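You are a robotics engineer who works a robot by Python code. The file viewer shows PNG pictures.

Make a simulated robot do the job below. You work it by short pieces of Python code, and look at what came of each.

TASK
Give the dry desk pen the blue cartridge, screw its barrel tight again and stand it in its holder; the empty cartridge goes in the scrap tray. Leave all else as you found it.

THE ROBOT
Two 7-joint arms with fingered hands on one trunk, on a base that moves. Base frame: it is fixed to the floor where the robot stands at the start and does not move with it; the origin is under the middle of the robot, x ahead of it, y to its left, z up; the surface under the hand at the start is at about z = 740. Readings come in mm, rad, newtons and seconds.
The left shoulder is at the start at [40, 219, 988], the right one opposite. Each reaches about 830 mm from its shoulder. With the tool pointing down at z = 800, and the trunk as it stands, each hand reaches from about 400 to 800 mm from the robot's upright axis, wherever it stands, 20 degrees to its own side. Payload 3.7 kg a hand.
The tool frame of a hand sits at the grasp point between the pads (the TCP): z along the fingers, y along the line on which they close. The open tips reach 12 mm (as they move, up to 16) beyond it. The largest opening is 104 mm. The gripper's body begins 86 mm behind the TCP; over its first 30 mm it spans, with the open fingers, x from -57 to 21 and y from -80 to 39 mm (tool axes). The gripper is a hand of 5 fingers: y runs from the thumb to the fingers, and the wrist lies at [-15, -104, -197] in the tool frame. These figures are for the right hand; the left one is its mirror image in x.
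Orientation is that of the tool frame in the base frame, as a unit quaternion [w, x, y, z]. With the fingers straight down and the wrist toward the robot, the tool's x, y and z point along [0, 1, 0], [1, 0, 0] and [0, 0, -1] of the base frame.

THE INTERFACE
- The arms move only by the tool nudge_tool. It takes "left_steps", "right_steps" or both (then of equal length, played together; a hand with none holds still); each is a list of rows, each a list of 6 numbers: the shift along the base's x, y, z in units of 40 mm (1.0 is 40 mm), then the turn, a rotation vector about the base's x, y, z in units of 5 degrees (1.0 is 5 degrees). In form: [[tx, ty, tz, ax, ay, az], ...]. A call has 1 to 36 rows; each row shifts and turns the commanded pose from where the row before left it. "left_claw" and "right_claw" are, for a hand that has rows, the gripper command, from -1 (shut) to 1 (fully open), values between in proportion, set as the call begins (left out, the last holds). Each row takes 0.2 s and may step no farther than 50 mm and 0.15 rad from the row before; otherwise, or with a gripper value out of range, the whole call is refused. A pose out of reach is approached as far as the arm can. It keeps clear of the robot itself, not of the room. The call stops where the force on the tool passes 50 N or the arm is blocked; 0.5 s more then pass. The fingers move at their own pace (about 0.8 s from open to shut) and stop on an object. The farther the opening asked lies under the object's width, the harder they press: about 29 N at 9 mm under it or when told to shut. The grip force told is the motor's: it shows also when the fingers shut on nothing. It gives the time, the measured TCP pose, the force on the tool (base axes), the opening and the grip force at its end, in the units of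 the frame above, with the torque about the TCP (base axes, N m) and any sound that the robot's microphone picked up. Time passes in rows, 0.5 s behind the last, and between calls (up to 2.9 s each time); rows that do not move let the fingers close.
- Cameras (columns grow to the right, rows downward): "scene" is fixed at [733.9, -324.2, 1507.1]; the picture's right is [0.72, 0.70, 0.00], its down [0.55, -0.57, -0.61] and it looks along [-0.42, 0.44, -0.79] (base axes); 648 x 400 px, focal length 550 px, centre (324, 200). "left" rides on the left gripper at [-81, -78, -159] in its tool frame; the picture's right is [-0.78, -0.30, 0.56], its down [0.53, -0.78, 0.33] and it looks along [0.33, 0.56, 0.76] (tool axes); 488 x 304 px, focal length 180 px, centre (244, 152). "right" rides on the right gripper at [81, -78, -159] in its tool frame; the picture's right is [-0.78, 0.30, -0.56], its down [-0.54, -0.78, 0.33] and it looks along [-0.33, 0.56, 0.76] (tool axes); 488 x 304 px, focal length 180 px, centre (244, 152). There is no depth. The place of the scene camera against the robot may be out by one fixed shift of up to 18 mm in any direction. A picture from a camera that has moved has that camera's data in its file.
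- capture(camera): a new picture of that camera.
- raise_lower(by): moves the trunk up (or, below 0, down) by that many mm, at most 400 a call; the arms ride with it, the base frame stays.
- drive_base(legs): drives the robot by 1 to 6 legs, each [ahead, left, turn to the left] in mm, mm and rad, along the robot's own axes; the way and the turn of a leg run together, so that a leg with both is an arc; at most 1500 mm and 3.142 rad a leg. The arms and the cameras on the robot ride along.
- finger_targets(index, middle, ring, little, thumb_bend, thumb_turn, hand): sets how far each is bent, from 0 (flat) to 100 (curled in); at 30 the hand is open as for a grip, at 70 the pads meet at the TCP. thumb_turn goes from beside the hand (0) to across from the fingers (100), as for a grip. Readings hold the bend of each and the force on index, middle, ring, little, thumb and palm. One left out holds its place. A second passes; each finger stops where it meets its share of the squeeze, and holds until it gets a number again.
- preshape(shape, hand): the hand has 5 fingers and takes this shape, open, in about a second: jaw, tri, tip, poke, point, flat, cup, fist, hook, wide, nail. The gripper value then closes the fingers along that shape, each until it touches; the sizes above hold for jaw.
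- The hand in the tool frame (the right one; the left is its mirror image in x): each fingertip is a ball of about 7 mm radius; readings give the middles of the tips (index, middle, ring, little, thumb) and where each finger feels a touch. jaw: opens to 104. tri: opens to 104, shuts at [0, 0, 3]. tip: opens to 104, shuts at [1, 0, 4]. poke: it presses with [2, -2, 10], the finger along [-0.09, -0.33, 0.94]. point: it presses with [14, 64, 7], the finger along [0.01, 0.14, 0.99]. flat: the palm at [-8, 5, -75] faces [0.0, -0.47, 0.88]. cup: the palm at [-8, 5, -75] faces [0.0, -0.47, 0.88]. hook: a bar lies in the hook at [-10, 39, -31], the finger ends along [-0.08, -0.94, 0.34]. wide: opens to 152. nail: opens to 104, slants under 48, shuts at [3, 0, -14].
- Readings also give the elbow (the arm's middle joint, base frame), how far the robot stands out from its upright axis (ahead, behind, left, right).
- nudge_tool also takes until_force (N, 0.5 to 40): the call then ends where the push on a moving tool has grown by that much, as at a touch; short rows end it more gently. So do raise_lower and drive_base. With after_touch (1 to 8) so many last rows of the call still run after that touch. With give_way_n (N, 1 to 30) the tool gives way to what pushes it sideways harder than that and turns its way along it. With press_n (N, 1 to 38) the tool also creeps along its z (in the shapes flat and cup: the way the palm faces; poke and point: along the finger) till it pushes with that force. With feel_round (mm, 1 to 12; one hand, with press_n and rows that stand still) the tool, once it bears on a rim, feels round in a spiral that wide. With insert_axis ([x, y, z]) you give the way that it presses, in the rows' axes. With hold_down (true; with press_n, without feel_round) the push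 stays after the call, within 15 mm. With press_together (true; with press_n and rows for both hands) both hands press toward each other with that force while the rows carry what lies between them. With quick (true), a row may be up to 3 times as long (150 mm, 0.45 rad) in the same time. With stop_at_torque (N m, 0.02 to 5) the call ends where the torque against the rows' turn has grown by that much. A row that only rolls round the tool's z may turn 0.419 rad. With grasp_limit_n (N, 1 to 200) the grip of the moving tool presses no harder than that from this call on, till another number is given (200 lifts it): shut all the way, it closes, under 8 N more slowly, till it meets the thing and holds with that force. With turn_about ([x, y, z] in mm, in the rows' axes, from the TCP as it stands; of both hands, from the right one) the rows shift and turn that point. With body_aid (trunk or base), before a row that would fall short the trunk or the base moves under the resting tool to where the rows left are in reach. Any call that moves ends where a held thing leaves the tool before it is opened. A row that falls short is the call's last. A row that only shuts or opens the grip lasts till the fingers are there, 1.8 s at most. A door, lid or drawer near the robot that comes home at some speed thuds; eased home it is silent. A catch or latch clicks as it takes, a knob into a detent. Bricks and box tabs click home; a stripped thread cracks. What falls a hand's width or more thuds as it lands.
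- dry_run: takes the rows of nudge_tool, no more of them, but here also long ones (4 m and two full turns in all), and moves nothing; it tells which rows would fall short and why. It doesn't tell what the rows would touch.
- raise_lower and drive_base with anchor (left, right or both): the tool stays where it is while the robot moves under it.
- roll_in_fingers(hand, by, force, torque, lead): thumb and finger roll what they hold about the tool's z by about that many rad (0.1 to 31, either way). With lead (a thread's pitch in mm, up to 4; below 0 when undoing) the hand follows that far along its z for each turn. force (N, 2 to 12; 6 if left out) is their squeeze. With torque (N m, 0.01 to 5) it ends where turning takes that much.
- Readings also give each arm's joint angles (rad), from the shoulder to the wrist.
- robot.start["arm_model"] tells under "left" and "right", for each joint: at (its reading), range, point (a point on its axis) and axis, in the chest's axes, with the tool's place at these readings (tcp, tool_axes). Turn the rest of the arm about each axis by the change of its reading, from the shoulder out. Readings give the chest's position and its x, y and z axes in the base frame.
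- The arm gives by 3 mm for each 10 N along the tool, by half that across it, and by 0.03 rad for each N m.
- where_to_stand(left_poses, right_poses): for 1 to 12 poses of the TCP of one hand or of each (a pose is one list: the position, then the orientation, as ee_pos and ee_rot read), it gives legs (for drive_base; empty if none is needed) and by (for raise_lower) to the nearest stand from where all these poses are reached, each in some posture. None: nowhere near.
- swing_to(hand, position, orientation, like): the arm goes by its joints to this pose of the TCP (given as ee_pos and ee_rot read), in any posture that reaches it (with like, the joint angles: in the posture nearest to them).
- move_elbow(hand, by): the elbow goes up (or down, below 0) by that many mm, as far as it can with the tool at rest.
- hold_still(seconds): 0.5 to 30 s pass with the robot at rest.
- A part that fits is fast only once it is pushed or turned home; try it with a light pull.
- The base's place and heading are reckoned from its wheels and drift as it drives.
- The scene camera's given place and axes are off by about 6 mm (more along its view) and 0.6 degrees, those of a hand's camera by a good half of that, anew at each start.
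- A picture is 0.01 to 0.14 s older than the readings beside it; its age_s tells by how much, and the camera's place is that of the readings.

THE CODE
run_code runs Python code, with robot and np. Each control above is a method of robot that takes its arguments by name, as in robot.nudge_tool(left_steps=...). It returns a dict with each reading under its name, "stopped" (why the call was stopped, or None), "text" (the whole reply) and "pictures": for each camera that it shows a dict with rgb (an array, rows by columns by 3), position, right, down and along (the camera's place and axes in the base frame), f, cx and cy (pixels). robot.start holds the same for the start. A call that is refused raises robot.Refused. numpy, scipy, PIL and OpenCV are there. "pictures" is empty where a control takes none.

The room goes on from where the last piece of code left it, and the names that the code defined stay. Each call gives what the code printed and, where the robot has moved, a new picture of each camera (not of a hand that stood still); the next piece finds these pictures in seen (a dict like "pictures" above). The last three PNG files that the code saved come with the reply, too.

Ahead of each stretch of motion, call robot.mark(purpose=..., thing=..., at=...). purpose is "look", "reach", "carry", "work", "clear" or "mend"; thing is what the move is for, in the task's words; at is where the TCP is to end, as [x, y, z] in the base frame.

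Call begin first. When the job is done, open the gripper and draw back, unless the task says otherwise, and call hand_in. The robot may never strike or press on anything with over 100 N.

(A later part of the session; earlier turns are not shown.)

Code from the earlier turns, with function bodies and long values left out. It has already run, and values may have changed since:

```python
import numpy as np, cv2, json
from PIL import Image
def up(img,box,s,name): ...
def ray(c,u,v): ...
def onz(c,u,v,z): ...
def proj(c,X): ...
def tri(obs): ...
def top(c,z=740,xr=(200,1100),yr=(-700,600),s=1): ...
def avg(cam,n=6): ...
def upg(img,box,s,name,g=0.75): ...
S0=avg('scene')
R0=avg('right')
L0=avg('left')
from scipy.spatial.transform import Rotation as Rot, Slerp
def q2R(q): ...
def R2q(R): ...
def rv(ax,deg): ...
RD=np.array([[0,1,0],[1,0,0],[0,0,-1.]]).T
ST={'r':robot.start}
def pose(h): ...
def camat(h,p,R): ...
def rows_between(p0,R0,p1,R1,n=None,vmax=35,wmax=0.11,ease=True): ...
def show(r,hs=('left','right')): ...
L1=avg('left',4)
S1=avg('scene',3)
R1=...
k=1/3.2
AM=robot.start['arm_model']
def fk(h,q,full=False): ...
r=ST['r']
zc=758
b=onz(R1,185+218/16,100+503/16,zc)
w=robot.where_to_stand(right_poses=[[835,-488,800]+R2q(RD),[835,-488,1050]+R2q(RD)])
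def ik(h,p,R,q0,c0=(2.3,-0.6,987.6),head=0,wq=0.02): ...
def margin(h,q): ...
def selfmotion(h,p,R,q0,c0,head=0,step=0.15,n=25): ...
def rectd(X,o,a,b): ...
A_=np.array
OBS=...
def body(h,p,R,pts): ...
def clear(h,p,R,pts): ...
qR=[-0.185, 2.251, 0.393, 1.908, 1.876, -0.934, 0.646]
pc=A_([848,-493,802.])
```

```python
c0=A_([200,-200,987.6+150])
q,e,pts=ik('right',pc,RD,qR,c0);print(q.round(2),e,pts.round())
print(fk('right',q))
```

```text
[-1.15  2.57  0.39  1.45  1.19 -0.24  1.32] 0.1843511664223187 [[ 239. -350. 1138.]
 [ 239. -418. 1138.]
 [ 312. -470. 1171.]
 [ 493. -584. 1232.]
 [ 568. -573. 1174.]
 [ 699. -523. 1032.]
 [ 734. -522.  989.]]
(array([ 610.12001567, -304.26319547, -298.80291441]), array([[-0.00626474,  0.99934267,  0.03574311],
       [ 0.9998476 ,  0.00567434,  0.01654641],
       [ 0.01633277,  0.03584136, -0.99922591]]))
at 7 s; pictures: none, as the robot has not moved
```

```python
import time
def rotm(ax,a):
    x,y,z=ax;c=np.cos(a);s=np.sin(a);C=1-c
    return np.array([[c+x*x*C,x*y*C-z*s,x*z*C+y*s],[y*x*C+z*s,c+y*y*C,y*z*C-x*s],[z*x*C-y*s,z*y*C+x*s,c+z*z*C]])
_M={h:(A_(AM[h]['point']),A_(AM[h]['axis'])/np.linalg.norm(AM[h]['axis'],axis=1)[:,None],A_(AM[h]['at']),A_(AM[h]['tcp']),Rot.from_matrix(A_(AM[h]['tool_axes']).T).as_matrix()) for h in AM}
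def fk(h,q,full=False):
    PT,AX,AT,TC,TA=_M[h];R=np.eye(3);t=np.zeros(3);pts=np.zeros((7,3));axs=np.zeros((7,3))
    for i in range(7):
        pnt=R@PT[i]+t;ax=R@AX[i];pts[i]=pnt;axs[i]=ax
        Ri=rotm(ax,q[i]-AT[i]);R=Ri@R;t=Ri@(t-pnt)+pnt
    return (R@TC+t,R@TA,pts,axs) if full else (R@TC+t,R@TA)
qF=qR; qN=[2.0,0.6,-1.6,1.4,1.2,-1.2,1.2]
t0=time.time()
for bx,by,hd,dz in [(200,-200,0,0),(200,-200,0,80),(220,-200,0,150),(220,-100,0,80),(220,-250,0,150),(130,-350,30,50),(170,-200,15,50),(170,-200,15,150),(200,-100,15,50),(200,-100,15,150)]:
  for yaw in (0,40):
   for nm,q0 in (('F',qF),('N',qN)):
    c0=A_([bx,by,987.6+dz]);R=rv('z',yaw)@RD
    sm=selfmotion('right',pc,R,q0,c0,hd,0.25,8)
    if not sm: print(bx,by,hd,dz,yaw,nm,'none');continue
    cl=[clear('right',pc,R,pts)['sk'] for q,pts in sm];i=int(np.argmax(cl))
    print(bx,by,hd,dz,yaw,nm,list(clear('right',pc,R,sm[i][1]).values()),sm[i][0].round(2),sm[i][1][3].round(),'range',min(cl),max(cl))
print(time.time()-t0)
```

```text
200 -200 0 0 0 F [-7, -3, 36, 159, 27] [-1.05  2.57  0.59  1.28  1.86 -0.55  0.6 ] [ 482. -581. 1111.] range -18 -7
200 -200 0 0 0 N [-7, -2, 36, 161, 27] [ 2.1   0.57 -2.57  1.28  1.88 -0.54  0.59] [ 483. -579. 1113.] range -54 -7
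200 -200 0 0 40 F none
200 -200 0 0 40 N [-13, -8, 67, 151, 26] [ 1.97  0.58 -2.51  0.95  2.81 -0.77 -0.9 ] [ 495. -582. 1079.] range -53 -13
200 -200 0 80 0 F none
200 -200 0 80 0 N [7, 12, 36, 171, 27] [ 1.92  0.58 -2.51  1.25  1.65 -0.45  0.76] [ 500. -582. 1146.] range -52 7
200 -200 0 80 40 F none
200 -200 0 80 40 N [6, 11, 67, 161, 26] [ 1.8   0.57 -2.48  0.92  2.86 -0.66 -1.01] [ 508. -580. 1115.] range -54 6
220 -200 0 150 0 F none
220 -200 0 150 0 N [25, 30, 36, 192, 27] [ 1.8   0.57 -2.57  1.29  1.34 -0.33  1.08] [ 528. -580. 1186.] range -50 25
220 -200 0 150 40 F none
220 -200 0 150 40 N [25, 30, 67, 158, 26] [ 1.67  0.61 -2.43  0.97  2.86 -0.53 -1.08] [ 526. -589. 1150.] range -47 25
220 -100 0 80 0 F [17, 22, 36, 224, 27] [-1.11  2.57  0.21  1.21  2.66 -0.24 -0.13] [ 507. -487. 1172.] range 9 17
220 -100 0 80 0 N [2, 7, 36, 217, 27] [ 1.94  0.76 -2.56  1.21  1.93 -0.41  0.32] [ 486. -529. 1138.] range -52 2
220 -100 0 80 40 F none
220 -100 0 80 40 N [-5, 0, 67, 161, 26] [ 1.72  0.73 -2.37  0.76  2.83 -0.85 -1.18] [ 505. -518. 1092.] range -52 -5
220 -250 0 150 0 F none
220 -250 0 150 0 N [29, 33, 36, 177, 27] [ 1.81  0.47 -2.57  1.32  1.22 -0.38  1.3 ] [ 542. -602. 1191.] range -52 29
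220 -250 0 150 40 F none
220 -250 0 150 40 N [33, 37, 67, 143, 26] [ 1.71  0.53 -2.49  1.06  2.85 -0.43 -0.98] [ 538. -618. 1162.] range -46 33
130 -350 30 50 0 F [31, 35, 36, 195, 27] [-0.83  2.56 -0.12  1.51  1.7  -0.23  1.26] [ 541. -568. 1202.] range -9 31
130 -350 30 50 0 N [6, 10, 36, 71, 27] [ 2.15  1.05 -2.57  1.51  1.26 -0.75  1.16] [ 536. -679. 1116.] range -52 6
130 -350 30 50 40 F [29, 34, 67, 116, 26] [-0.88  2.24  0.14  1.3   2.83 -0.4  -0.74] [ 539. -650. 1152.] range -3 29
130 -350 30 50 40 N [5, 10, 67, 53, 26] [ 2.12  1.11 -2.56  1.3   2.15 -0.55 -0.31] [ 531. -692. 1103.] range -52 5
170 -200 15 50 0 F [25, 29, 36, 224, 27] [-0.89  2.56 -0.06  1.4   2.52 -0.16  0.25] [ 520. -512. 1190.] range -11 25
170 -200 15 50 0 N [-3, 2, 36, 139, 27] [ 2.1   0.98 -2.57  1.4   1.5  -0.58  0.77] [ 494. -605. 1119.] range -52 -3
170 -200 15 50 40 F [8, 13, 67, 158, 26] [-1.08  2.25  0.41  1.09  2.86 -0.64 -1.  ] [ 510. -585. 1119.] range -1 8
170 -200 15 50 40 N [1, 6, 67, 142, 26] [ 2.    0.95 -2.56  1.09  2.65 -0.66 -0.88] [ 505. -597. 1104.] range -52 1
170 -200 15 150 0 F none
170 -200 15 150 0 N [21, 26, 36, 184, 27] [ 1.83  0.91 -2.56  1.29  1.32 -0.37  1.  ] [ 521. -583. 1176.] range -42 21
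170 -200 15 150 40 F none
170 -200 15 150 40 N [24, 29, 67, 161, 26] [ 1.69  0.91 -2.45  0.96  2.84 -0.55 -1.1 ] [ 525. -582. 1147.] range -48 24
200 -100 15 50 0 F [21, 26, 36, 224, 27] [-0.78  2.34 -0.16  1.38  2.8  -0.21 -0.28] [ 514. -480. 1180.] range -25 21
200 -100 15 50 0 N [-16, -11, 36, 175, 27] [ 2.19  1.23 -2.57  1.38  1.59 -0.62  0.42] [ 470. -560. 1092.] range -50 -16
200 -100 15 50 40 F [0, 5, 67, 161, 26] [-1.04  2.07  0.39  0.99  2.86 -0.8  -1.18] [ 507. -527. 1103.] range -11 0
200 -100 15 50 40 N [-7, -2, 67, 161, 26] [ 2.03  1.13 -2.57  0.99  2.67 -0.82 -1.09] [ 501. -537. 1089.] range -51 -7
200 -100 15 150 0 F [32, 36, 36, 224, 27] [-1.11  2.26  0.05  1.27  2.86 -0.07 -0.39] [ 541. -488. 1210.] range 25 32
200 -100 15 150 0 N [13, 18, 36, 214, 27] [ 1.85  1.15 -2.53  1.27  1.57 -0.34  0.52] [ 502. -540. 1162.] range -45 13
200 -100 15 150 40 F none
200 -100 15 150 40 N [17, 22, 67, 161, 26] [ 1.63  1.08 -2.36  0.85  2.86 -0.72 -1.3 ] [ 522. -522. 1134.] range -45 17
0.8227956295013428
at 7 s; pictures: none, as the robot has not moved
```

```python
def RL(phi,pitch=0):
    z=A_([np.cos(np.radians(phi)),np.sin(np.radians(phi)),0]);x=A_([0,0,-1.]);return np.stack([x,np.cross(z,x),z],1)
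qRn=ST['r']['right_joint angles'];qLn=ST['r']['left_joint angles']
def best(h,p,R,q0,c0,hd=0):
    sm=selfmotion(h,p,R,q0,c0,hd,0.2,12)
    if not sm: return None
    m=[margin(h,q) for q,_ in sm];i=int(np.argmax(m));return round(m[i],2),sm[i][0].round(2).tolist(),sm[i][1][3].round().tolist(),clear(h,p,R,sm[i][1])['sk']
for dz in (0,60,120):
  for yaw in (0,35):
    for p in [(492,-108,850),(492,-108,905),(492,-108,1070),(615,70,810)]:
        print(dz,yaw,p,best('right',p,rv('z',yaw)@RD,qR,A_([2,0,987.6+dz])))
for dz in (0,60,120):
  for phi in (-50,-70,-90):
    print('L',dz,phi,best('left',(492,-108,880),RL(phi),[0.5,0.3,-0.7,1.7,0.3,-0.3,0.],A_([2,0,987.6+dz])))
# chest front corners
from scipy.optimize import fsolve
f=lambda z:(onz(S0,585*.4,205*.4,z)[1]+onz(S0,262*.4,410*.4,z)[1])
for z in (750,800,850,900): print(z,onz(S0,585*.4,205*.4,z).round(),onz(S0,262*.4,410*.4,z).round())
```

```text
0 0 (492, -108, 850) (np.float64(0.04), [-1.06, 2.52, 1.15, 2.0, 1.25, -1.17, 1.47], [279.0, -387.0, 1114.0], 148)
0 0 (492, -108, 905) (np.float64(0.07), [-1.05, 2.5, 1.32, 1.95, 1.36, -1.3, 1.34], [273.0, -393.0, 1118.0], 154)
0 0 (492, -108, 1070) None
0 0 (615, 70, 810) None
0 35 (492, -108, 850) (np.float64(0.12), [-1.03, 2.4, 1.08, 1.93, 1.53, -0.78, 0.63], [256.0, -419.0, 1107.0], 154)
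0 35 (492, -108, 905) (np.float64(0.16), [-0.93, 2.41, 1.12, 1.88, 1.71, -0.86, 0.53], [244.0, -417.0, 1130.0], 167)
0 35 (492, -108, 1070) (np.float64(0.07), [-0.94, 2.49, 1.59, 1.53, 1.85, -1.36, 0.36], [255.0, -393.0, 1145.0], 211)
0 35 (615, 70, 810) None
60 0 (492, -108, 850) (np.float64(0.0), [-1.12, 2.57, 1.02, 2.02, 1.1, -1.07, 1.61], [292.0, -376.0, 1161.0], 148)
60 0 (492, -108, 905) (np.float64(0.04), [-1.07, 2.52, 1.15, 2.0, 1.23, -1.17, 1.48], [280.0, -387.0, 1171.0], 154)
60 0 (492, -108, 1070) (np.float64(0.03), [-0.97, 2.54, 1.53, 1.76, 1.52, -1.51, 1.15], [266.0, -382.0, 1201.0], 193)
60 0 (615, 70, 810) None
60 35 (492, -108, 850) (np.float64(0.07), [-1.0, 2.49, 0.82, 1.95, 1.38, -0.54, 0.81], [268.0, -397.0, 1179.0], 154)
60 35 (492, -108, 905) (np.float64(0.12), [-0.95, 2.44, 0.95, 1.93, 1.57, -0.68, 0.64], [253.0, -409.0, 1188.0], 167)
60 35 (492, -108, 1070) (np.float64(0.14), [-1.01, 2.43, 1.52, 1.69, 1.78, -1.24, 0.43], [255.0, -411.0, 1183.0], 211)
60 35 (615, 70, 810) None
120 0 (492, -108, 850) None
120 0 (492, -108, 905) (np.float64(0.0), [-1.13, 2.57, 1.02, 2.02, 1.08, -1.07, 1.62], [294.0, -376.0, 1217.0], 154)
120 0 (492, -108, 1070) (np.float64(0.06), [-1.09, 2.5, 1.5, 1.88, 1.4, -1.45, 1.25], [277.0, -392.0, 1231.0], 193)
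120 0 (615, 70, 810) None
120 35 (492, -108, 850) (np.float64(0.0), [-1.09, 2.57, 0.71, 1.93, 1.08, -0.43, 1.08], [290.0, -380.0, 1222.0], 154)
120 35 (492, -108, 905) (np.float64(0.07), [-1.01, 2.49, 0.82, 1.95, 1.35, -0.54, 0.83], [270.0, -397.0, 1236.0], 167)
120 35 (492, -108, 1070) (np.float64(0.17), [-0.98, 2.39, 1.32, 1.81, 1.74, -1.04, 0.48], [247.0, -420.0, 1242.0], 211)
120 35 (615, 70, 810) None
L 0 -50 (np.float64(0.47), [0.55, 0.06, -1.06, 1.99, -0.7, -1.19, 2.53], [215.0, 223.0, 722.0], 182)
L 0 -70 (np.float64(0.49), [0.46, 0.15, -0.81, 2.02, -0.2, -0.76, 2.15], [194.0, 254.0, 712.0], 182)
L 0 -90 (np.float64(0.62), [0.55, 0.25, -0.7, 1.89, 0.67, -0.53, 1.52], [216.0, 285.0, 731.0], 182)
L 60 -50 (np.float64(0.4), [0.37, 0.06, -1.02, 1.89, -0.87, -0.99, 2.6], [167.0, 221.0, 756.0], 182)
L 60 -70 (np.float64(0.59), [0.41, 0.22, -0.9, 1.92, -0.41, -0.6, 2.38], [178.0, 275.0, 766.0], 182)
L 60 -90 (np.float64(0.72), [0.56, 0.35, -0.89, 1.79, 0.56, -0.29, 1.68], [213.0, 315.0, 798.0], 182)
L 120 -50 (np.float64(0.32), [0.1, -0.08, -0.79, 1.75, -1.12, -0.64, 2.61], [85.0, 179.0, 796.0], 182)
L 120 -70 (np.float64(0.56), [0.25, 0.15, -0.8, 1.78, -0.52, -0.38, 2.36], [133.0, 254.0, 806.0], 182)
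L 120 -90 (np.float64(0.79), [0.57, 0.39, -1.04, 1.65, 0.04, -0.08, 2.21], [212.0, 324.0, 862.0], 182)
750 [-19. 182. 750.] [ -14. -129.  750.]
800 [ 31. 149. 800.] [  35. -141.  800.]
850 [ 81. 115. 850.] [  84. -154.  850.]
900 [131.  82. 900.] [ 134. -167.  900.]
at 7 s; pictures: none, as the robot has not moved
```

```python
def bestF(p,R,c0,hd,q0=qR,h='right',wcl=0.01):
    sm=selfmotion(h,p,R,q0,c0,hd,0.25,7)
    if not sm: return None
    out=[]
    for q,pts in sm:
        cl=clear(h,p,R,pts);out.append((min(margin(h,q),wcl*(cl['sk']-10)),margin(h,q),cl['sk'],q,pts[3],min(cl.values())))
    return max(out,key=lambda t:t[0])
res=[];t0=time.time()
for hd in (25,35,45,55):
 for bx in (100,150,200):
  for by in (-100,-170,-240,-310):
   for dz in (60,130):
    c0=A_([bx,by,987.6+dz]);sc=[]
    for p,yaws in [((848,-493,802),(0,25,50)),((615,60,830),(hd,hd+30)),((492,-108,870),(hd,hd+30)),((492,-108,1070),(hd,hd+30))]:
        b=[(bestF(p,rv('z',y)@RD,c0,hd),y) for y in yaws];b=[(x,y) for x,y in b if x]
        if not b: sc.append((-1,0,0,0));break
        x,y=max(b,key=lambda t:t[0][0]);sc.append((round(x[0],2),round(x[1],2),x[2],y))
    res.append((min(s[0] for s in sc),hd,bx,by,dz,[tuple(float(v) for v in s) for s in sc]))
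res.sort(key=lambda t:-t[0])
for x in res[:20]: print(x)
print(time.time()-t0)
```

```text
(np.float64(0.04), 55, 150, -310, 60, [(0.31, 0.31, 42.0, 0.0), (0.04, 0.04, 78.0, 85.0), (0.05, 0.05, 50.0, 85.0), (0.36, 0.36, 106.0, 85.0)])
(np.float64(0.03), 55, 100, -240, 130, [(0.26, 0.61, 36.0, 0.0), (0.09, 0.09, 144.0, 85.0), (0.03, 0.03, 86.0, 85.0), (0.17, 0.17, 216.0, 85.0)])
(np.float64(0.03), 55, 100, -310, 60, [(0.25, 0.35, 35.0, 0.0), (0.03, 0.03, 96.0, 85.0), (0.17, 0.17, 93.0, 85.0), (0.46, 0.46, 111.0, 85.0)])
(np.float64(0.01), 55, 100, -240, 60, [(0.17, 0.33, 27.0, 0.0), (0.19, 0.19, 92.0, 85.0), (0.01, 0.01, 40.0, 85.0), (0.33, 0.33, 210.0, 85.0)])
(np.float64(0.0), 45, 100, -240, 60, [(0.17, 0.41, 27.0, 0.0), (0.0, 0.0, 97.0, 75.0), (0.08, 0.08, 68.0, 75.0), (0.39, 0.39, 136.0, 75.0)])
(-1, 25, 100, -100, 60, [(-0.12, 0.01, -2.0, 0.0), (-1.0, 0.0, 0.0, 0.0)])
(-1, 25, 100, -100, 130, [(-1.0, 0.0, 0.0, 0.0)])
(-1, 25, 100, -170, 60, [(-0.01, 0.04, 9.0, 0.0), (-1.0, 0.0, 0.0, 0.0)])
(-1, 25, 100, -170, 130, [(-1.0, 0.0, 0.0, 0.0)])
(-1, 25, 100, -240, 60, [(0.07, 0.1, 17.0, 0.0), (-1.0, 0.0, 0.0, 0.0)])
(-1, 25, 100, -240, 130, [(-1.0, 0.0, 0.0, 0.0)])
(-1, 25, 100, -310, 60, [(0.07, 0.07, 17.0, 0.0), (-1.0, 0.0, 0.0, 0.0)])
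(-1, 25, 100, -310, 130, [(-1.0, 0.0, 0.0, 0.0)])
(-1, 25, 150, -100, 60, [(0.03, 0.18, 13.0, 0.0), (-1.0, 0.0, 0.0, 0.0)])
(-1, 25, 150, -100, 130, [(-0.21, 0.74, -11.0, 25.0), (-1.0, 0.0, 0.0, 0.0)])
(-1, 25, 150, -170, 60, [(0.14, 0.26, 24.0, 0.0), (-1.0, 0.0, 0.0, 0.0)])
(-1, 25, 150, -170, 130, [(0.18, 0.18, 28.0, 0.0), (-1.0, 0.0, 0.0, 0.0)])
(-1, 25, 150, -240, 60, [(0.16, 0.24, 26.0, 0.0), (-1.0, 0.0, 0.0, 0.0)])
(-1, 25, 150, -240, 130, [(0.14, 0.14, 35.0, 0.0), (-1.0, 0.0, 0.0, 0.0)])
(-1, 25, 150, -310, 60, [(0.2, 0.23, 30.0, 25.0), (-1.0, 0.0, 0.0, 0.0)])
10.879010200500488
at 7 s; pictures: none, as the robot has not moved
```

```python
def swingsim(h,qa,qb,c0):
    pa=fk(h,qa)[0]+c0;pb=fk(h,qb)[0]+c0;dev=0;zmin=1e9;cl=1e9;tr=[]
    for t in np.linspace(0,1,21):
        q=A_(qa)*(1-t)+A_(qb)*t;p,R,pts,_=fk(h,q,True);p=p+c0;pts=pts+c0
        d=pb-pa;s=np.clip((p-pa)@d/(d@d),0,1);dev=max(dev,np.linalg.norm(p-pa-s*d));zmin=min(zmin,p[2])
        cl=min(cl,min(clear(h,p,R,pts).values()));tr.append(p.round())
    return round(dev),round(min(pa[2],pb[2])-zmin),cl,tr
c0=A_([2,0,987.6+180])
for tgt in [(492,-108,1000),(492,-108,1100),(492,-200,1100)]:
  for yaw in (0,35):
    sm=selfmotion('right',tgt,rv('z',yaw)@RD,[1.4,0.6,-1.,1.7,1.0,-1.5,0.8],c0,0,0.4,8)
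    for q,pts in sm:
        print(tgt,yaw,q.round(2),round(margin('right',q),2),pts[3].round(),swingsim('right',qRn,q,c0)[:3])
```

```text
(492, -108, 1000) 0 [ 2.44  0.28 -2.57  2.01  1.33 -0.64  1.74] 0.0 [ 252. -296. 1392.] (397, 10, 12)
(492, -108, 1000) 0 [ 2.31  0.44 -2.38  2.01  1.27 -0.85  1.66] 0.19 [ 267. -339. 1355.] (401, 5, 20)
(492, -108, 1000) 0 [ 2.13  0.56 -2.15  2.01  1.2  -1.05  1.57] 0.42 [ 281. -374. 1307.] (409, 10, 27)
(492, -108, 1000) 0 [ 1.93  0.65 -1.9   2.01  1.13 -1.24  1.48] 0.5 [ 291. -394. 1255.] (413, 17, 35)
(492, -108, 1000) 0 [ 1.71  0.68 -1.64  2.01  1.04 -1.4   1.39] 0.5 [ 297. -402. 1204.] (419, 25, 37)
(492, -108, 1000) 0 [ 1.49  0.67 -1.38  2.01  0.95 -1.56  1.29] 0.45 [ 301. -400. 1152.] (424, 36, 40)
(492, -108, 1000) 0 [ 1.28  0.62 -1.13  2.01  0.84 -1.7   1.17] 0.3 [ 302. -387. 1101.] (433, 49, 40)
(492, -108, 1000) 0 [ 1.1   0.52 -0.9   2.01  0.7  -1.84  1.03] 0.17 [ 299. -362. 1051.] (448, 65, 40)
(492, -108, 1000) 0 [ 0.95  0.39 -0.69  2.01  0.53 -1.96  0.85] 0.05 [ 293. -326. 1007.] (468, 85, 39)
(492, -108, 1000) 0 [ 0.89  0.31 -0.61  2.01  0.44 -2.    0.76] 0.0 [ 289. -305.  990.] (478, 95, 38)
(492, -108, 1000) 35 [ 2.38  0.48 -2.57  1.94  1.66 -0.34  0.71] 0.0 [ 250. -356. 1364.] (381, 4, 9)
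(492, -108, 1000) 35 [ 2.26  0.62 -2.37  1.94  1.54 -0.52  0.72] 0.19 [ 256. -390. 1327.] (388, 0, 14)
(492, -108, 1000) 35 [ 2.08  0.73 -2.12  1.94  1.45 -0.71  0.69] 0.44 [ 262. -417. 1280.] (393, 1, 21)
(492, -108, 1000) 35 [ 1.87  0.8  -1.85  1.94  1.37 -0.89  0.65] 0.57 [ 267. -431. 1233.] (395, 5, 28)
(492, -108, 1000) 35 [ 1.65  0.82 -1.58  1.94  1.29 -1.05  0.61] 0.57 [ 271. -436. 1187.] (395, 11, 32)
(492, -108, 1000) 35 [ 1.43  0.8  -1.3   1.94  1.22 -1.2   0.55] 0.57 [ 274. -432. 1142.] (396, 20, 35)
(492, -108, 1000) 35 [ 1.22  0.73 -1.03  1.94  1.13 -1.36  0.48] 0.57 [ 277. -418. 1095.] (403, 32, 33)
(492, -108, 1000) 35 [ 1.04  0.62 -0.78  1.94  1.02 -1.53  0.39] 0.47 [ 278. -392. 1048.] (416, 48, 33)
(492, -108, 1000) 35 [ 0.9   0.47 -0.56  1.94  0.89 -1.71  0.27] 0.3 [ 277. -353. 1004.] (435, 67, 32)
(492, -108, 1000) 35 [ 0.8   0.29 -0.37  1.94  0.73 -1.86  0.11] 0.14 [ 275. -302.  970.] (461, 89, 31)
(492, -108, 1000) 35 [ 0.75  0.1  -0.2   1.94  0.53 -1.99 -0.07] 0.02 [ 270. -245.  950.] (488, 112, 29)
(492, -108, 1100) 0 [ 2.67  0.28 -2.56  1.92  1.84 -0.66  1.28] 0.01 [ 194. -294. 1436.] (366, 37, 49)
(492, -108, 1100) 0 [ 2.63  0.33 -2.49  1.92  1.77 -0.74  1.31] 0.07 [ 202. -311. 1426.] (371, 37, 53)
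(492, -108, 1100) 0 [ 2.49  0.48 -2.28  1.92  1.62 -0.94  1.34] 0.28 [ 227. -350. 1390.] (382, 37, 61)
(492, -108, 1100) 0 [ 2.31  0.58 -2.04  1.92  1.49 -1.15  1.34] 0.52 [ 250. -378. 1346.] (388, 40, 68)
(492, -108, 1100) 0 [ 2.1   0.64 -1.79  1.92  1.38 -1.33  1.31] 0.59 [ 271. -393. 1300.] (395, 46, 73)
(492, -108, 1100) 0 [ 1.89  0.66 -1.53  1.92  1.28 -1.51  1.27] 0.5 [ 290. -396. 1253.] (398, 54, 76)
(492, -108, 1100) 0 [ 1.68  0.63 -1.27  1.92  1.16 -1.68  1.21] 0.32 [ 306. -389. 1205.] (406, 66, 77)
(492, -108, 1100) 0 [ 1.49  0.56 -1.03  1.92  1.03 -1.85  1.12] 0.16 [ 319. -371. 1157.] (417, 81, 75)
(492, -108, 1100) 0 [ 1.33  0.45 -0.81  1.92  0.86 -2.01  1.  ] 0.0 [ 328. -343. 1112.] (433, 100, 72)
(492, -108, 1100) 35 [ 2.61  0.46 -2.56  1.86  2.28 -0.49  0.21] 0.0 [ 202. -349. 1409.] (350, 31, 66)
(492, -108, 1100) 35 [ 2.55  0.53 -2.47  1.86  2.13 -0.56  0.32] 0.1 [ 210. -367. 1393.] (358, 30, 66)
(492, -108, 1100) 35 [ 2.42  0.64 -2.27  1.86  1.92 -0.71  0.44] 0.3 [ 224. -395. 1358.] (367, 30, 70)
(492, -108, 1100) 35 [ 2.25  0.73 -2.02  1.86  1.76 -0.88  0.5 ] 0.54 [ 240. -415. 1318.] (375, 31, 75)
(492, -108, 1100) 35 [ 2.05  0.77 -1.76  1.86  1.63 -1.05  0.53] 0.66 [ 256. -426. 1275.] (377, 32, 77)
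(492, -108, 1100) 35 [ 1.83  0.78 -1.48  1.86  1.52 -1.21  0.53] 0.66 [ 271. -428. 1233.] (378, 39, 78)
(492, -108, 1100) 35 [ 1.62  0.75 -1.21  1.86  1.41 -1.37  0.51] 0.63 [ 285. -420. 1189.] (382, 47, 75)
(492, -108, 1100) 35 [ 1.43  0.67 -0.95  1.86  1.3  -1.55  0.47] 0.46 [ 299. -402. 1145.] (390, 61, 74)
(492, -108, 1100) 35 [ 1.27  0.55 -0.71  1.86  1.16 -1.73  0.4 ] 0.28 [ 310. -372. 1102.] (403, 79, 68)
(492, -108, 1100) 35 [ 1.15  0.39 -0.49  1.86  1.   -1.91  0.3 ] 0.1 [ 319. -330. 1064.] (426, 102, 64)
(492, -108, 1100) 35 [ 1.1   0.29 -0.39  1.86  0.89 -2.    0.23] 0.0 [ 322. -302. 1047.] (441, 115, 61)
(492, -200, 1100) 0 [ 2.66  0.63 -2.55  1.97  1.68 -0.8   1.12] 0.01 [ 178. -397. 1393.] (387, 41, 64)
(492, -200, 1100) 0 [ 2.5   0.77 -2.31  1.97  1.56 -0.99  1.13] 0.25 [ 194. -429. 1351.] (394, 36, 78)
(492, -200, 1100) 0 [ 2.3   0.87 -2.05  1.97  1.46 -1.17  1.12] 0.52 [ 209. -448. 1309.] (399, 33, 90)
(492, -200, 1100) 0 [ 2.09  0.91 -1.77  1.97  1.38 -1.32  1.09] 0.54 [ 224. -457. 1269.] (397, 32, 98)
(492, -200, 1100) 0 [ 1.86  0.92 -1.49  1.97  1.29 -1.47  1.06] 0.54 [ 239. -459. 1230.] (396, 34, 101)
(492, -200, 1100) 0 [ 1.64  0.89 -1.21  1.97  1.21 -1.61  1.01] 0.4 [ 253. -453. 1191.] (394, 38, 104)
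(492, -200, 1100) 0 [ 1.43  0.82 -0.94  1.97  1.1  -1.76  0.94] 0.25 [ 268. -439. 1150.] (396, 46, 103)
(492, -200, 1100) 0 [ 1.26  0.7  -0.7   1.97  0.97 -1.92  0.85] 0.09 [ 284. -414. 1108.] (405, 60, 100)
(492, -200, 1100) 0 [ 1.18  0.62 -0.57  1.97  0.88 -2.01  0.78] 0.0 [ 292. -394. 1085.] (413, 69, 98)
(492, -200, 1100) 35 [ 2.58  0.79 -2.51  1.85  2.13 -0.68  0.07] 0.05 [ 178. -435. 1356.] (373, 39, 77)
(492, -200, 1100) 35 [ 2.43  0.9  -2.28  1.85  1.95 -0.82  0.18] 0.28 [ 187. -456. 1320.] (384, 33, 85)
(492, -200, 1100) 35 [ 2.24  0.97 -2.01  1.85  1.81 -0.96  0.23] 0.55 [ 198. -469. 1282.] (385, 29, 93)
(492, -200, 1100) 35 [ 2.02  1.01 -1.73  1.85  1.71 -1.09  0.26] 0.66 [ 209. -476. 1247.] (384, 26, 99)
(492, -200, 1100) 35 [ 1.8   1.01 -1.44  1.85  1.61 -1.22  0.27] 0.66 [ 221. -476. 1213.] (379, 26, 101)
(492, -200, 1100) 35 [ 1.58  0.97 -1.15  1.85  1.52 -1.36  0.27] 0.65 [ 234. -470. 1179.] (374, 28, 102)
(492, -200, 1100) 35 [ 1.38  0.9  -0.87  1.85  1.42 -1.51  0.26] 0.5 [ 249. -457. 1142.] (375, 35, 101)
(492, -200, 1100) 35 [ 1.21  0.78 -0.61  1.85  1.3  -1.68  0.22] 0.33 [ 266. -433. 1102.] (383, 46, 98)
(492, -200, 1100) 35 [ 1.1   0.62 -0.38  1.85  1.15 -1.87  0.15] 0.14 [ 284. -396. 1066.] (399, 62, 93)
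(492, -200, 1100) 35 [ 1.05  0.48 -0.23  1.85  1.02 -2.01  0.08] 0.0 [ 296. -359. 1043.] (416, 78, 90)
at 7 s; pictures: none, as the robot has not moved
```

```python
def mF(p,yaws,c0,hd,need):
    b=None
    for y in yaws:
        R=rv('z',y)@RD
        sm=selfmotion('right',p,R,qR,c0,hd,0.25,6)
        for q,pts in sm:
            m=margin('right',q)
            if b is not None and m<b[0]: continue
            cl=clear('right',p,R,pts)['sk'];s=min(m,0.01*(cl-need))
            if b is None or s>b[0]: b=(round(float(s),2),round(float(m),2),cl,y)
    return b or (-1,0,0,0)
res=[];t0=time.time()
for hd in (45,55,65,75):
 for bx in (50,100,150):
  for by in (-180,-240,-300):
    sc=[]
    for p,yaws,dzs,need in [((848,-493,802),(0,25),(60,130,200),15),((605,55,800),(hd+20,hd+50),(0,60),30),((492,-108,905),(hd+10,hd+40),(0,60),40)]:
        b=max([(mF(p,yaws,A_([bx,by,987.6+dz]),hd,need),dz) for dz in dzs],key=lambda t:t[0][0]);sc.append(b)
    res.append((min(s[0][0] for s in sc),hd,bx,by,sc))
res.sort(key=lambda t:-t[0])
for x in res[:14]: print(x)
print(time.time()-t0)
Image.fromarray(np.vstack([top(R1,0,(-700,700),(-1600,200),0.5),top(S1,0,(-700,700),(-600,1200),0.5)])).save('a.png')
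Image.fromarray(top(R0,0,(-700,700),(-1600,200),0.5)).save('b.png')
```

```text
(0.23, 65, 100, -300, [((0.45, 0.65, 60, 25), 200), ((0.26, 0.26, 69, 85), 0), ((0.23, 0.23, 111, 105), 0)])
(0.19, 65, 50, -300, [((0.19, 0.71, 34, 0), 200), ((0.32, 0.32, 63, 85), 0), ((0.2, 0.2, 99, 75), 0)])
(0.19, 75, 50, -240, [((0.19, 0.19, 34, 0), 200), ((0.52, 0.64, 82, 95), 60), ((0.23, 0.23, 68, 115), 60)])
(0.17, 75, 50, -300, [((0.25, 0.66, 40, 0), 200), ((0.48, 0.48, 81, 95), 60), ((0.17, 0.17, 127, 85), 0)])
(0.16, 55, 100, -240, [((0.24, 0.81, 39, 0), 200), ((0.25, 0.26, 55, 75), 0), ((0.16, 0.16, 64, 95), 0)])
(0.12, 45, 100, -180, [((0.13, 0.44, 28, 0), 200), ((0.19, 0.19, 57, 65), 0), ((0.12, 0.12, 55, 85), 0)])
(0.11, 55, 50, -240, [((0.11, 0.43, 26, 0), 200), ((0.25, 0.25, 73, 75), 0), ((0.32, 0.32, 119, 95), 0)])
(0.11, 55, 100, -300, [((0.4, 0.44, 55, 25), 200), ((0.11, 0.11, 50, 75), 0), ((0.28, 0.28, 114, 95), 0)])
(0.11, 65, 50, -180, [((0.11, 0.24, 26, 0), 200), ((0.57, 0.57, 94, 85), 60), ((0.18, 0.18, 70, 105), 60)])
(0.11, 65, 50, -240, [((0.21, 0.36, 36, 0), 200), ((0.39, 0.39, 79, 85), 0), ((0.11, 0.11, 54, 75), 0)])
(0.1, 55, 50, -300, [((0.14, 0.63, 29, 0), 130), ((0.1, 0.1, 68, 75), 0), ((0.42, 0.42, 101, 95), 0)])
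(0.1, 65, 150, -300, [((0.56, 0.7, 71, 25), 200), ((0.24, 0.24, 56, 85), 0), ((0.1, 0.1, 109, 105), 0)])
(0.09, 55, 150, -300, [((0.5, 0.71, 65, 25), 200), ((0.09, 0.09, 45, 75), 0), ((0.16, 0.16, 115, 95), 0)])
(0.08, 75, 100, -180, [((0.08, 0.08, 24, 0), 200), ((0.45, 0.45, 86, 95), 60), ((0.1, 0.1, 74, 115), 0)])
5.926564693450928
at 7 s; pictures: a.png, b.png
```

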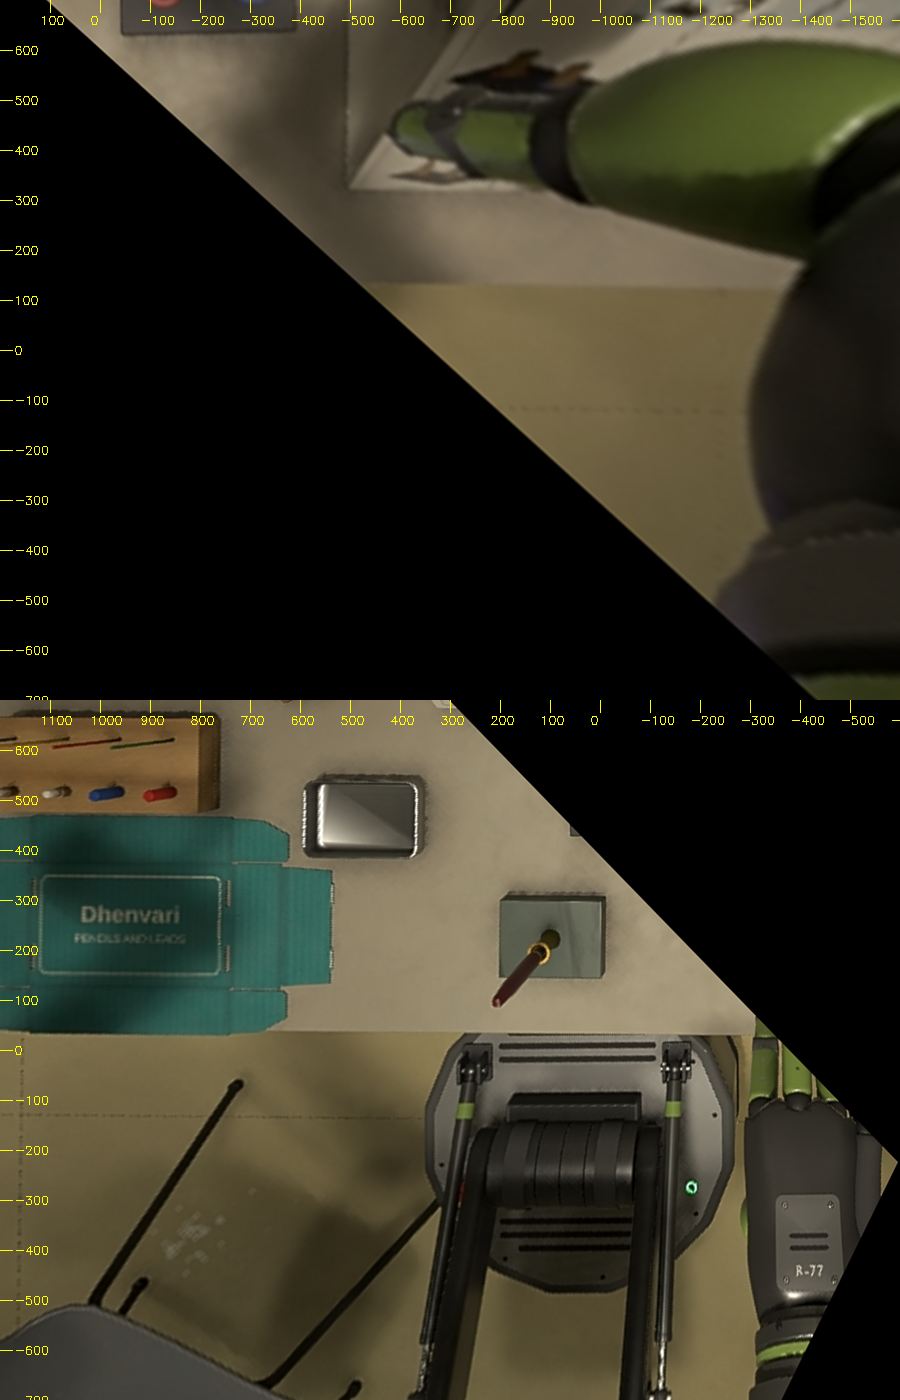

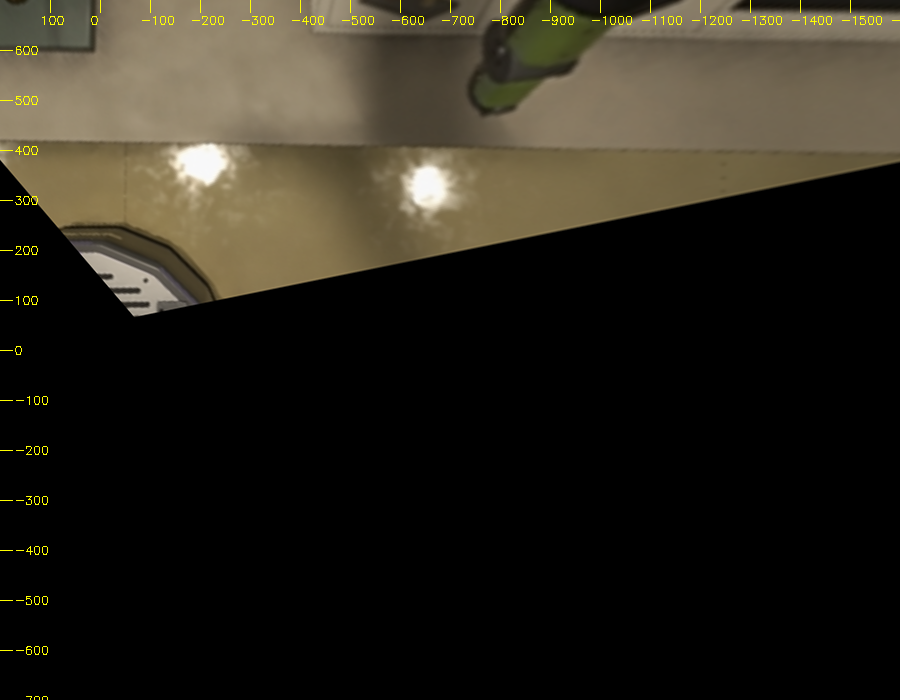

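```python
def simrows(h,q,p,R,rows,c0,hd=0,sub=3):
    q=A_(q,float);p=A_(p,float);out=[]
    for row in rows:
        for s in range(sub):
            p=p+A_(row[:3])*40/sub;R=Rot.from_rotvec(np.radians(A_(row[3:])*5/sub)).as_matrix()@R
            q,e,pts=ik(h,p,R,q,c0,hd)
        out.append((q.copy(),e,pts,p.copy(),R.copy()))
    return out
c00=A_([2.0,-0.8,987.3])
s0=robot.start
for h,tg,Rt,act in [('right',(590,-290,1080),rv('y',-12)@rv('z',-55)@RD,qRn),('left',(540,260,1000),rv('z',65)@RD,qLn)]:
    p=A_(s0[h+'_ee_pos']);R=q2R(s0[h+'_ee_rot'])
    o=simrows(h,s0[h+'_joint angles'],p,R,rows_between(p,R,tg,Rt),c00)
    print(h,o[-1][0].round(2),o[-1][1],o[-1][2][3].round(),'actual',act,ST['r'][h+'_elbow'])
```

```text
right [-0.84  2.57  1.26  1.28  1.34 -1.69  1.54] 2.3594408355349845e-05 [ 251. -375. 1168.] actual [-0.904, 2.557, 1.384, 1.278, 1.251, -1.758, 1.522] [259.0, -377.6, 1155.4]
left [ 2.09  0.57 -1.69  1.41  1.32 -2.01  1.77] 7.841476900372178e-05 [ 283.  374. 1123.] actual [2.087, 0.581, -1.677, 1.424, 1.316, -2.018, 1.772] [280.2, 379.9, 1123.8]
at 7 s; pictures: none, as the robot has not moved
```

```python
res=[];t0=time.time()
for hd in (0,15,25,35):
 for bx in (0,50,100):
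  for by in (0,60,120):
   for dz in (0,):
    c0=A_([bx,by,987.6+dz]);sc=[]
    for p,yaws in [((492,-108,860),(45,70)),((500,0,900),(45,70)),((500,0,1060),(45,70)),((605,55,800),(45,70))]:
        sc.append(mF(p,yaws,c0,hd,40))
    bl=[(best('left',(500,0,865),RL(ph),[0.5,0.3,-0.7,1.7,0.3,-0.3,2.],c0,hd) or [0])[0] for ph in (-45,-70)]
    res.append((min(s[0] for s in sc),hd,bx,by,sc,[float(b) for b in bl]))
res.sort(key=lambda t:-t[0])
for x in res[:22]: print(x)
```

```text
(0.44, 35, 0, 120, [(0.52, 0.52, 130, 70), (0.44, 0.44, 172, 70), (0.55, 0.55, 271, 45), (0.67, 0.67, 159, 70)], [0.0, 0.16])
(0.42, 35, 0, 60, [(0.42, 0.42, 130, 70), (0.42, 0.42, 124, 70), (0.59, 0.59, 235, 70), (0.5, 0.5, 163, 45)], [0.16, 0.31])
(0.38, 25, 0, 120, [(0.56, 0.56, 130, 70), (0.54, 0.54, 210, 70), (0.58, 0.58, 288, 45), (0.38, 0.38, 196, 45)], [0.12, 0.31])
(0.35, 25, 50, 120, [(0.4, 0.4, 130, 70), (0.35, 0.35, 178, 70), (0.58, 0.58, 248, 70), (0.47, 0.47, 170, 45)], [0.17, 0.37])
(0.35, 35, 0, 0, [(0.36, 0.36, 130, 70), (0.43, 0.43, 162, 70), (0.57, 0.57, 204, 70), (0.35, 0.35, 159, 45)], [0.3, 0.45])
(0.31, 25, 50, 60, [(0.32, 0.32, 127, 70), (0.34, 0.34, 171, 70), (0.55, 0.55, 216, 70), (0.31, 0.31, 144, 70)], [0.31, 0.52])
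(0.28, 15, 100, 120, [(0.31, 0.31, 130, 70), (0.28, 0.28, 184, 70), (0.55, 0.55, 233, 70), (0.28, 0.28, 150, 70)], [0.28, 0.45])
(0.26, 35, 50, 120, [(0.35, 0.35, 130, 70), (0.26, 0.26, 146, 70), (0.53, 0.53, 247, 70), (0.57, 0.57, 149, 70)], [0.05, 0.23])
(0.24, 35, 50, 60, [(0.25, 0.25, 130, 70), (0.24, 0.24, 67, 70), (0.59, 0.59, 221, 70), (0.58, 0.58, 120, 70)], [0.22, 0.38])
(0.23, 15, 50, 120, [(0.49, 0.49, 130, 70), (0.47, 0.47, 210, 70), (0.49, 0.49, 267, 45), (0.23, 0.23, 183, 45)], [0.27, 0.47])
(0.23, 25, 0, 60, [(0.5, 0.5, 130, 70), (0.53, 0.53, 197, 70), (0.5, 0.5, 251, 45), (0.23, 0.23, 177, 45)], [0.26, 0.46])
(0.18, 25, 50, 0, [(0.27, 0.27, 130, 70), (0.38, 0.38, 189, 70), (0.4, 0.4, 207, 70), (0.18, 0.18, 138, 45)], [0.46, 0.56])
(0.18, 25, 100, 120, [(0.24, 0.24, 130, 70), (0.18, 0.18, 78, 70), (0.54, 0.54, 218, 70), (0.48, 0.48, 128, 70)], [0.19, 0.41])
(0.18, 35, 50, 0, [(0.18, 0.18, 130, 70), (0.25, 0.25, 124, 70), (0.6, 0.6, 171, 70), (0.39, 0.39, 113, 70)], [0.35, 0.53])
(0.16, 15, 100, 60, [(0.24, 0.24, 130, 70), (0.29, 0.29, 204, 70), (0.4, 0.4, 223, 70), (0.16, 0.16, 126, 70)], [0.38, 0.33])
(0.15, 15, 0, 120, [(0.66, 0.66, 130, 70), (0.49, 0.49, 244, 45), (0.42, 0.42, 299, 45), (0.15, 0.15, 203, 45)], [0.25, 0.43])
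(0.15, 25, 100, 60, [(0.15, 0.15, 87, 70), (0.17, 0.17, 210, 70), (0.53, 0.53, 169, 70), (0.38, 0.38, 118, 70)], [0.37, 0.45])
(0.11, 25, 0, 0, [(0.46, 0.46, 130, 70), (0.45, 0.45, 191, 70), (0.36, 0.36, 233, 70), (0.11, 0.11, 169, 45)], [0.4, 0.6])
(0.1, 25, 100, 0, [(0.1, 0.1, 61, 70), (0.21, 0.21, 202, 70), (0.44, 0.44, 160, 70), (0.2, 0.2, 116, 45)], [0.33, 0.38])
(0.1, 35, 100, 120, [(0.21, 0.21, 130, 70), (0.1, 0.1, 210, 70), (0.48, 0.48, 203, 70), (0.37, 0.37, 94, 70)], [0.1, 0.29])
(0.09, 15, 50, 60, [(0.42, 0.42, 130, 70), (0.43, 0.43, 198, 70), (0.35, 0.35, 255, 45), (0.09, 0.09, 150, 70)], [0.41, 0.49])
(0.07, 35, 100, 60, [(0.09, 0.09, 128, 70), (0.07, 0.07, 61, 70), (0.45, 0.45, 133, 70), (0.38, 0.38, 127, 70)], [0.27, 0.46])
at 7 s; pictures: none, as the robot has not moved
```

```python
VIEWS={'R0':R0,'R1':R1,'L0':L0,'L1':L1,'S0':S0,'S1':S1}
robot.mark(purpose='reach',thing='desk pen',at=[647,101,1082])
r=robot.drive_base(legs=[[0,0,0.61]]);show(r)
for k_ in ['robot x, y, heading','chest position','chest axes','right_joint angles','left_joint angles','trunk travel left (down, up)']: print(k_,r[k_])
```

```text
t 8.9 stopped None
left pos [285.5, 527.1, 1000.6] rot [0.0, -0.091, 0.996, 0.002] F [0.1, 0.5, -0.4] T [0.0, -0.01, -0.03] gap 103.5 gf 0.0 ff [0.0, 0.0, 0.0, 0.1, 0.0, 0.0]
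right pos [646.9, 109.2, 1081.9] rot [0.003, 0.811, 0.575, 0.104] F [0.5, 0.4, -1.1] T [-0.01, 0.02, -0.02] gap 103.6 gf 0.0 ff [0.0, 0.0, 0.1, 0.1, 0.1, 0.0]
robot x, y, heading [1.2, -4.0, 0.622]
chest position [2.2, 1.3, 987.3]
chest axes [[0.8134, 0.5816, -0.002], [-0.5816, 0.8134, -0.0006], [0.0013, 0.0016, 1.0]]
right_joint angles [-0.904, 2.559, 1.382, 1.278, 1.251, -1.758, 1.522]
left_joint angles [2.087, 0.581, -1.677, 1.424, 1.318, -2.016, 1.772]
trunk travel left (down, up) [-225.0, 246.0]
at 9 s; pictures: scene, right, left
```

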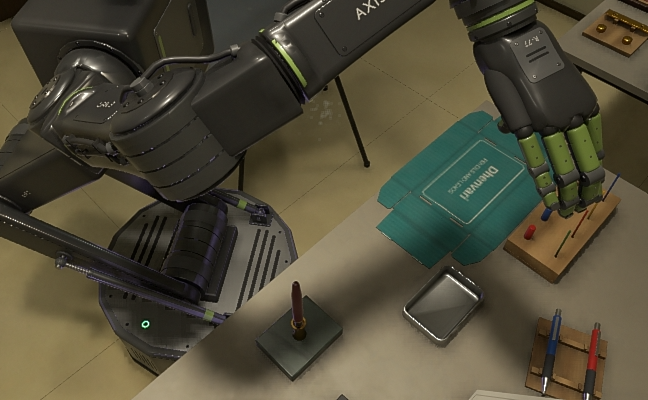

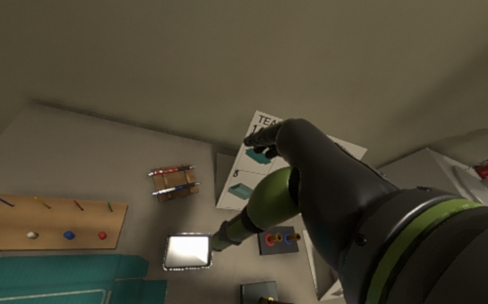

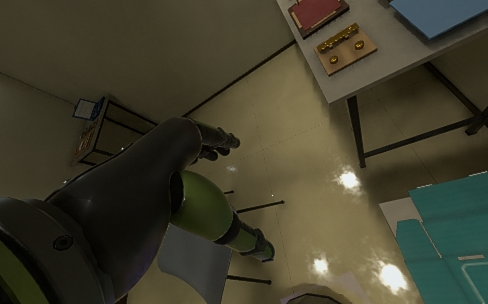

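```python
VIEWS['R2']=avg('right',3);VIEWS['L2']=avg('left',3)
def chest():
    r=ST['r'];ax=r['chest axes'][0];return A_(r['chest position'],float),np.degrees(np.arctan2(ax[1],ax[0]))
def simprint(h,rows,every=2):
    p,R=pose(h);c0,hd=chest()
    o=simrows(h,ST['r'][h+'_joint angles'],p,R,rows,c0,hd)
    for i,(q,e,pts,p,R) in enumerate(o):
        if i%every==0 or i==len(o)-1:
            S=body(h,p,R,pts);ov=S[S[:,0]+S[:,3]>390]
            print(i,p.round(),q.round(2),'m',round(margin(h,q),2),'e',round(e,3),'elb',pts[3].round(),'wr',pts[5].round(),'cl',min(clear(h,p,R,pts).values()),'low',round((ov[:,2]-ov[:,3]).min()) if len(ov) else '')
    return o
def gapbetween(oL,oR):
    m=[]
    for a,b in zip(oL,oR):
        A=body('left',a[3],a[4],a[2]);B=body('right',b[3],b[4],b[2])
        m.append(round((np.linalg.norm(A[:,None,:3]-B[None,:,:3],axis=2)-A[:,None,3]-B[None,:,3]).min()))
    return m
YR=65;PHI=-65;W=A_([500,25,865.])
RR=rv('z',YR)@RD;RLh=RL(PHI)
n=22
rowsR=rows_between(*pose('right'),(490,-110,975),RR,n=n);rowsL=rows_between(*pose('left'),W,RLh,n=n)
oR=simprint('right',rowsR);print();oL=simprint('left',rowsL);print(gapbetween(oL,oR))
print(robot.dry_run(left_steps=rowsL,right_steps=rowsR)['text'])
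```

```text
0 [ 644.  105. 1080.] [-0.9   2.53  1.38  1.31  1.26 -1.75  1.51] m 0.03 e 0.0 elb [ 432. -162. 1154.] wr [ 508.  101. 1258.] cl 200 low 1030
2 [ 631.   86. 1071.] [-0.89  2.42  1.4   1.47  1.27 -1.71  1.44] m 0.15 e 0.0 elb [ 434. -198. 1144.] wr [ 497.   69. 1249.] cl 201 low 1024
4 [ 615.   65. 1060.] [-0.88  2.29  1.42  1.61  1.3  -1.67  1.34] m 0.27 e 0.0 elb [ 433. -235. 1130.] wr [ 486.   32. 1240.] cl 183 low 1015
6 [ 600.   43. 1050.] [-0.86  2.17  1.44  1.73  1.34 -1.63  1.22] m 0.29 e 0.0 elb [ 429. -269. 1114.] wr [ 477.   -4. 1231.] cl 171 low 1021
8 [ 584.   21. 1039.] [-0.86  2.06  1.47  1.83  1.39 -1.58  1.07] m 0.29 e 0.0 elb [ 421. -300. 1096.] wr [ 471.  -39. 1222.] cl 165 low 1008
10 [ 568.   -0. 1028.] [-0.85  1.95  1.49  1.9   1.46 -1.55  0.92] m 0.3 e 0.0 elb [ 412. -327. 1077.] wr [ 466.  -72. 1214.] cl 164 low 994
12 [ 553.  -22. 1018.] [-0.85  1.85  1.51  1.95  1.53 -1.52  0.75] m 0.3 e 0.0 elb [ 400. -350. 1058.] wr [ 463. -104. 1205.] cl 164 low 979
14 [ 537.  -44. 1007.] [-0.84  1.75  1.52  1.99  1.62 -1.51  0.56] m 0.31 e 0.0 elb [ 387. -370. 1039.] wr [ 461. -134. 1197.] cl 166 low 965
16 [522. -66. 997.] [-0.84  1.67  1.54  2.01  1.71 -1.51  0.38] m 0.31 e 0.0 elb [ 374. -387. 1022.] wr [ 460. -161. 1189.] cl 168 low 957
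18 [506. -87. 986.] [-0.84  1.59  1.54  2.03  1.81 -1.53  0.19] m 0.32 e 0.0 elb [ 360. -400. 1005.] wr [ 459. -187. 1181.] cl 172 low 942
20 [ 493. -106.  977.] [-0.83  1.53  1.55  2.03  1.89 -1.57  0.04] m 0.32 e 0.0 elb [ 349. -409.  992.] wr [ 459. -207. 1174.] cl 175 low 932
21 [ 490. -110.  975.] [-0.83  1.51  1.55  2.03  1.9  -1.58  0.  ] m 0.32 e 0.0 elb [ 347. -411.  990.] wr [ 460. -211. 1172.] cl 175 low 930

0 [289. 518. 998.] [ 2.08  0.59 -1.67  1.45  1.33 -2.    1.8 ] m 0.01 e 0.0 elb [   9.  473. 1120.] wr [ 287.  415. 1197.] cl 535 low 1134
2 [308. 475. 987.] [ 2.04  0.62 -1.59  1.59  1.39 -1.91  1.92] m 0.1 e 0.0 elb [   4.  479. 1111.] wr [ 271.  386. 1189.] cl 544 low 1136
4 [329. 425. 973.] [ 1.99  0.64 -1.52  1.74  1.41 -1.78  2.04] m 0.23 e 0.0 elb [   2.  485. 1098.] wr [ 255.  358. 1173.] cl 556 low 
6 [350. 375. 960.] [ 1.93  0.65 -1.47  1.87  1.38 -1.63  2.16] m 0.38 e 0.0 elb [   4.  490. 1082.] wr [ 242.  332. 1150.] cl 541 low 
8 [372. 326. 946.] [ 1.85  0.64 -1.45  1.98  1.3  -1.47  2.26] m 0.53 e 0.0 elb [  12.  493. 1064.] wr [ 233.  309. 1121.] cl 490 low 913
10 [393. 276. 933.] [ 1.76  0.61 -1.44  2.06  1.15 -1.3   2.37] m 0.45 e 0.0 elb [  25.  493. 1041.] wr [ 230.  287. 1086.] cl 440 low 895
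12 [414. 226. 919.] [ 1.64  0.56 -1.45  2.1   0.93 -1.15  2.47] m 0.41 e 0.0 elb [  45.  488. 1011.] wr [ 233.  265. 1045.] cl 392 low 877
14 [435. 177. 906.] [ 1.51  0.48 -1.46  2.09  0.67 -1.    2.56] m 0.42 e 0.0 elb [ 68. 476. 972.] wr [ 244.  243. 1000.] cl 346 low 860
16 [456. 127. 893.] [ 1.35  0.38 -1.46  2.02  0.4  -0.85  2.62] m 0.38 e 0.0 elb [ 89. 454. 923.] wr [261. 219. 952.] cl 295 low 844
18 [478.  77. 879.] [ 1.17  0.25 -1.44  1.89  0.12 -0.66  2.66] m 0.34 e 0.0 elb [105. 420. 869.] wr [287. 192. 903.] cl 244 low 829
20 [496.  34. 867.] [ 1.    0.12 -1.38  1.71 -0.11 -0.44  2.67] m 0.33 e 0.0 elb [114. 375. 821.] wr [316. 165. 859.] cl 204 low 809
21 [500.  25. 865.] [ 0.97  0.09 -1.37  1.66 -0.15 -0.39  2.67] m 0.33 e 0.0 elb [115. 364. 811.] wr [322. 160. 850.] cl 197 low 802
[274, 265, 254, 245, 238, 233, 229, 226, 224, 224, 225, 227, 229, 233, 219, 201, 184, 166, 148, 132, 122, 118]
every row is in reach
left fingertips at the last pose, as now bent (base frame): [[554.0, 45.0, 873.0], [555.0, 45.0, 856.0], [555.0, 49.0, 839.0], [544.0, 64.0, 823.0], [448.0, -4.0, 867.0]]
right fingertips at the last pose, as now bent (base frame): [[509.0, -57.0, 972.0], [525.0, -64.0, 971.0], [540.0, -71.0, 975.0], [553.0, -79.0, 994.0], [465.0, -166.0, 973.0]]
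at 9 s; pictures: scene
```

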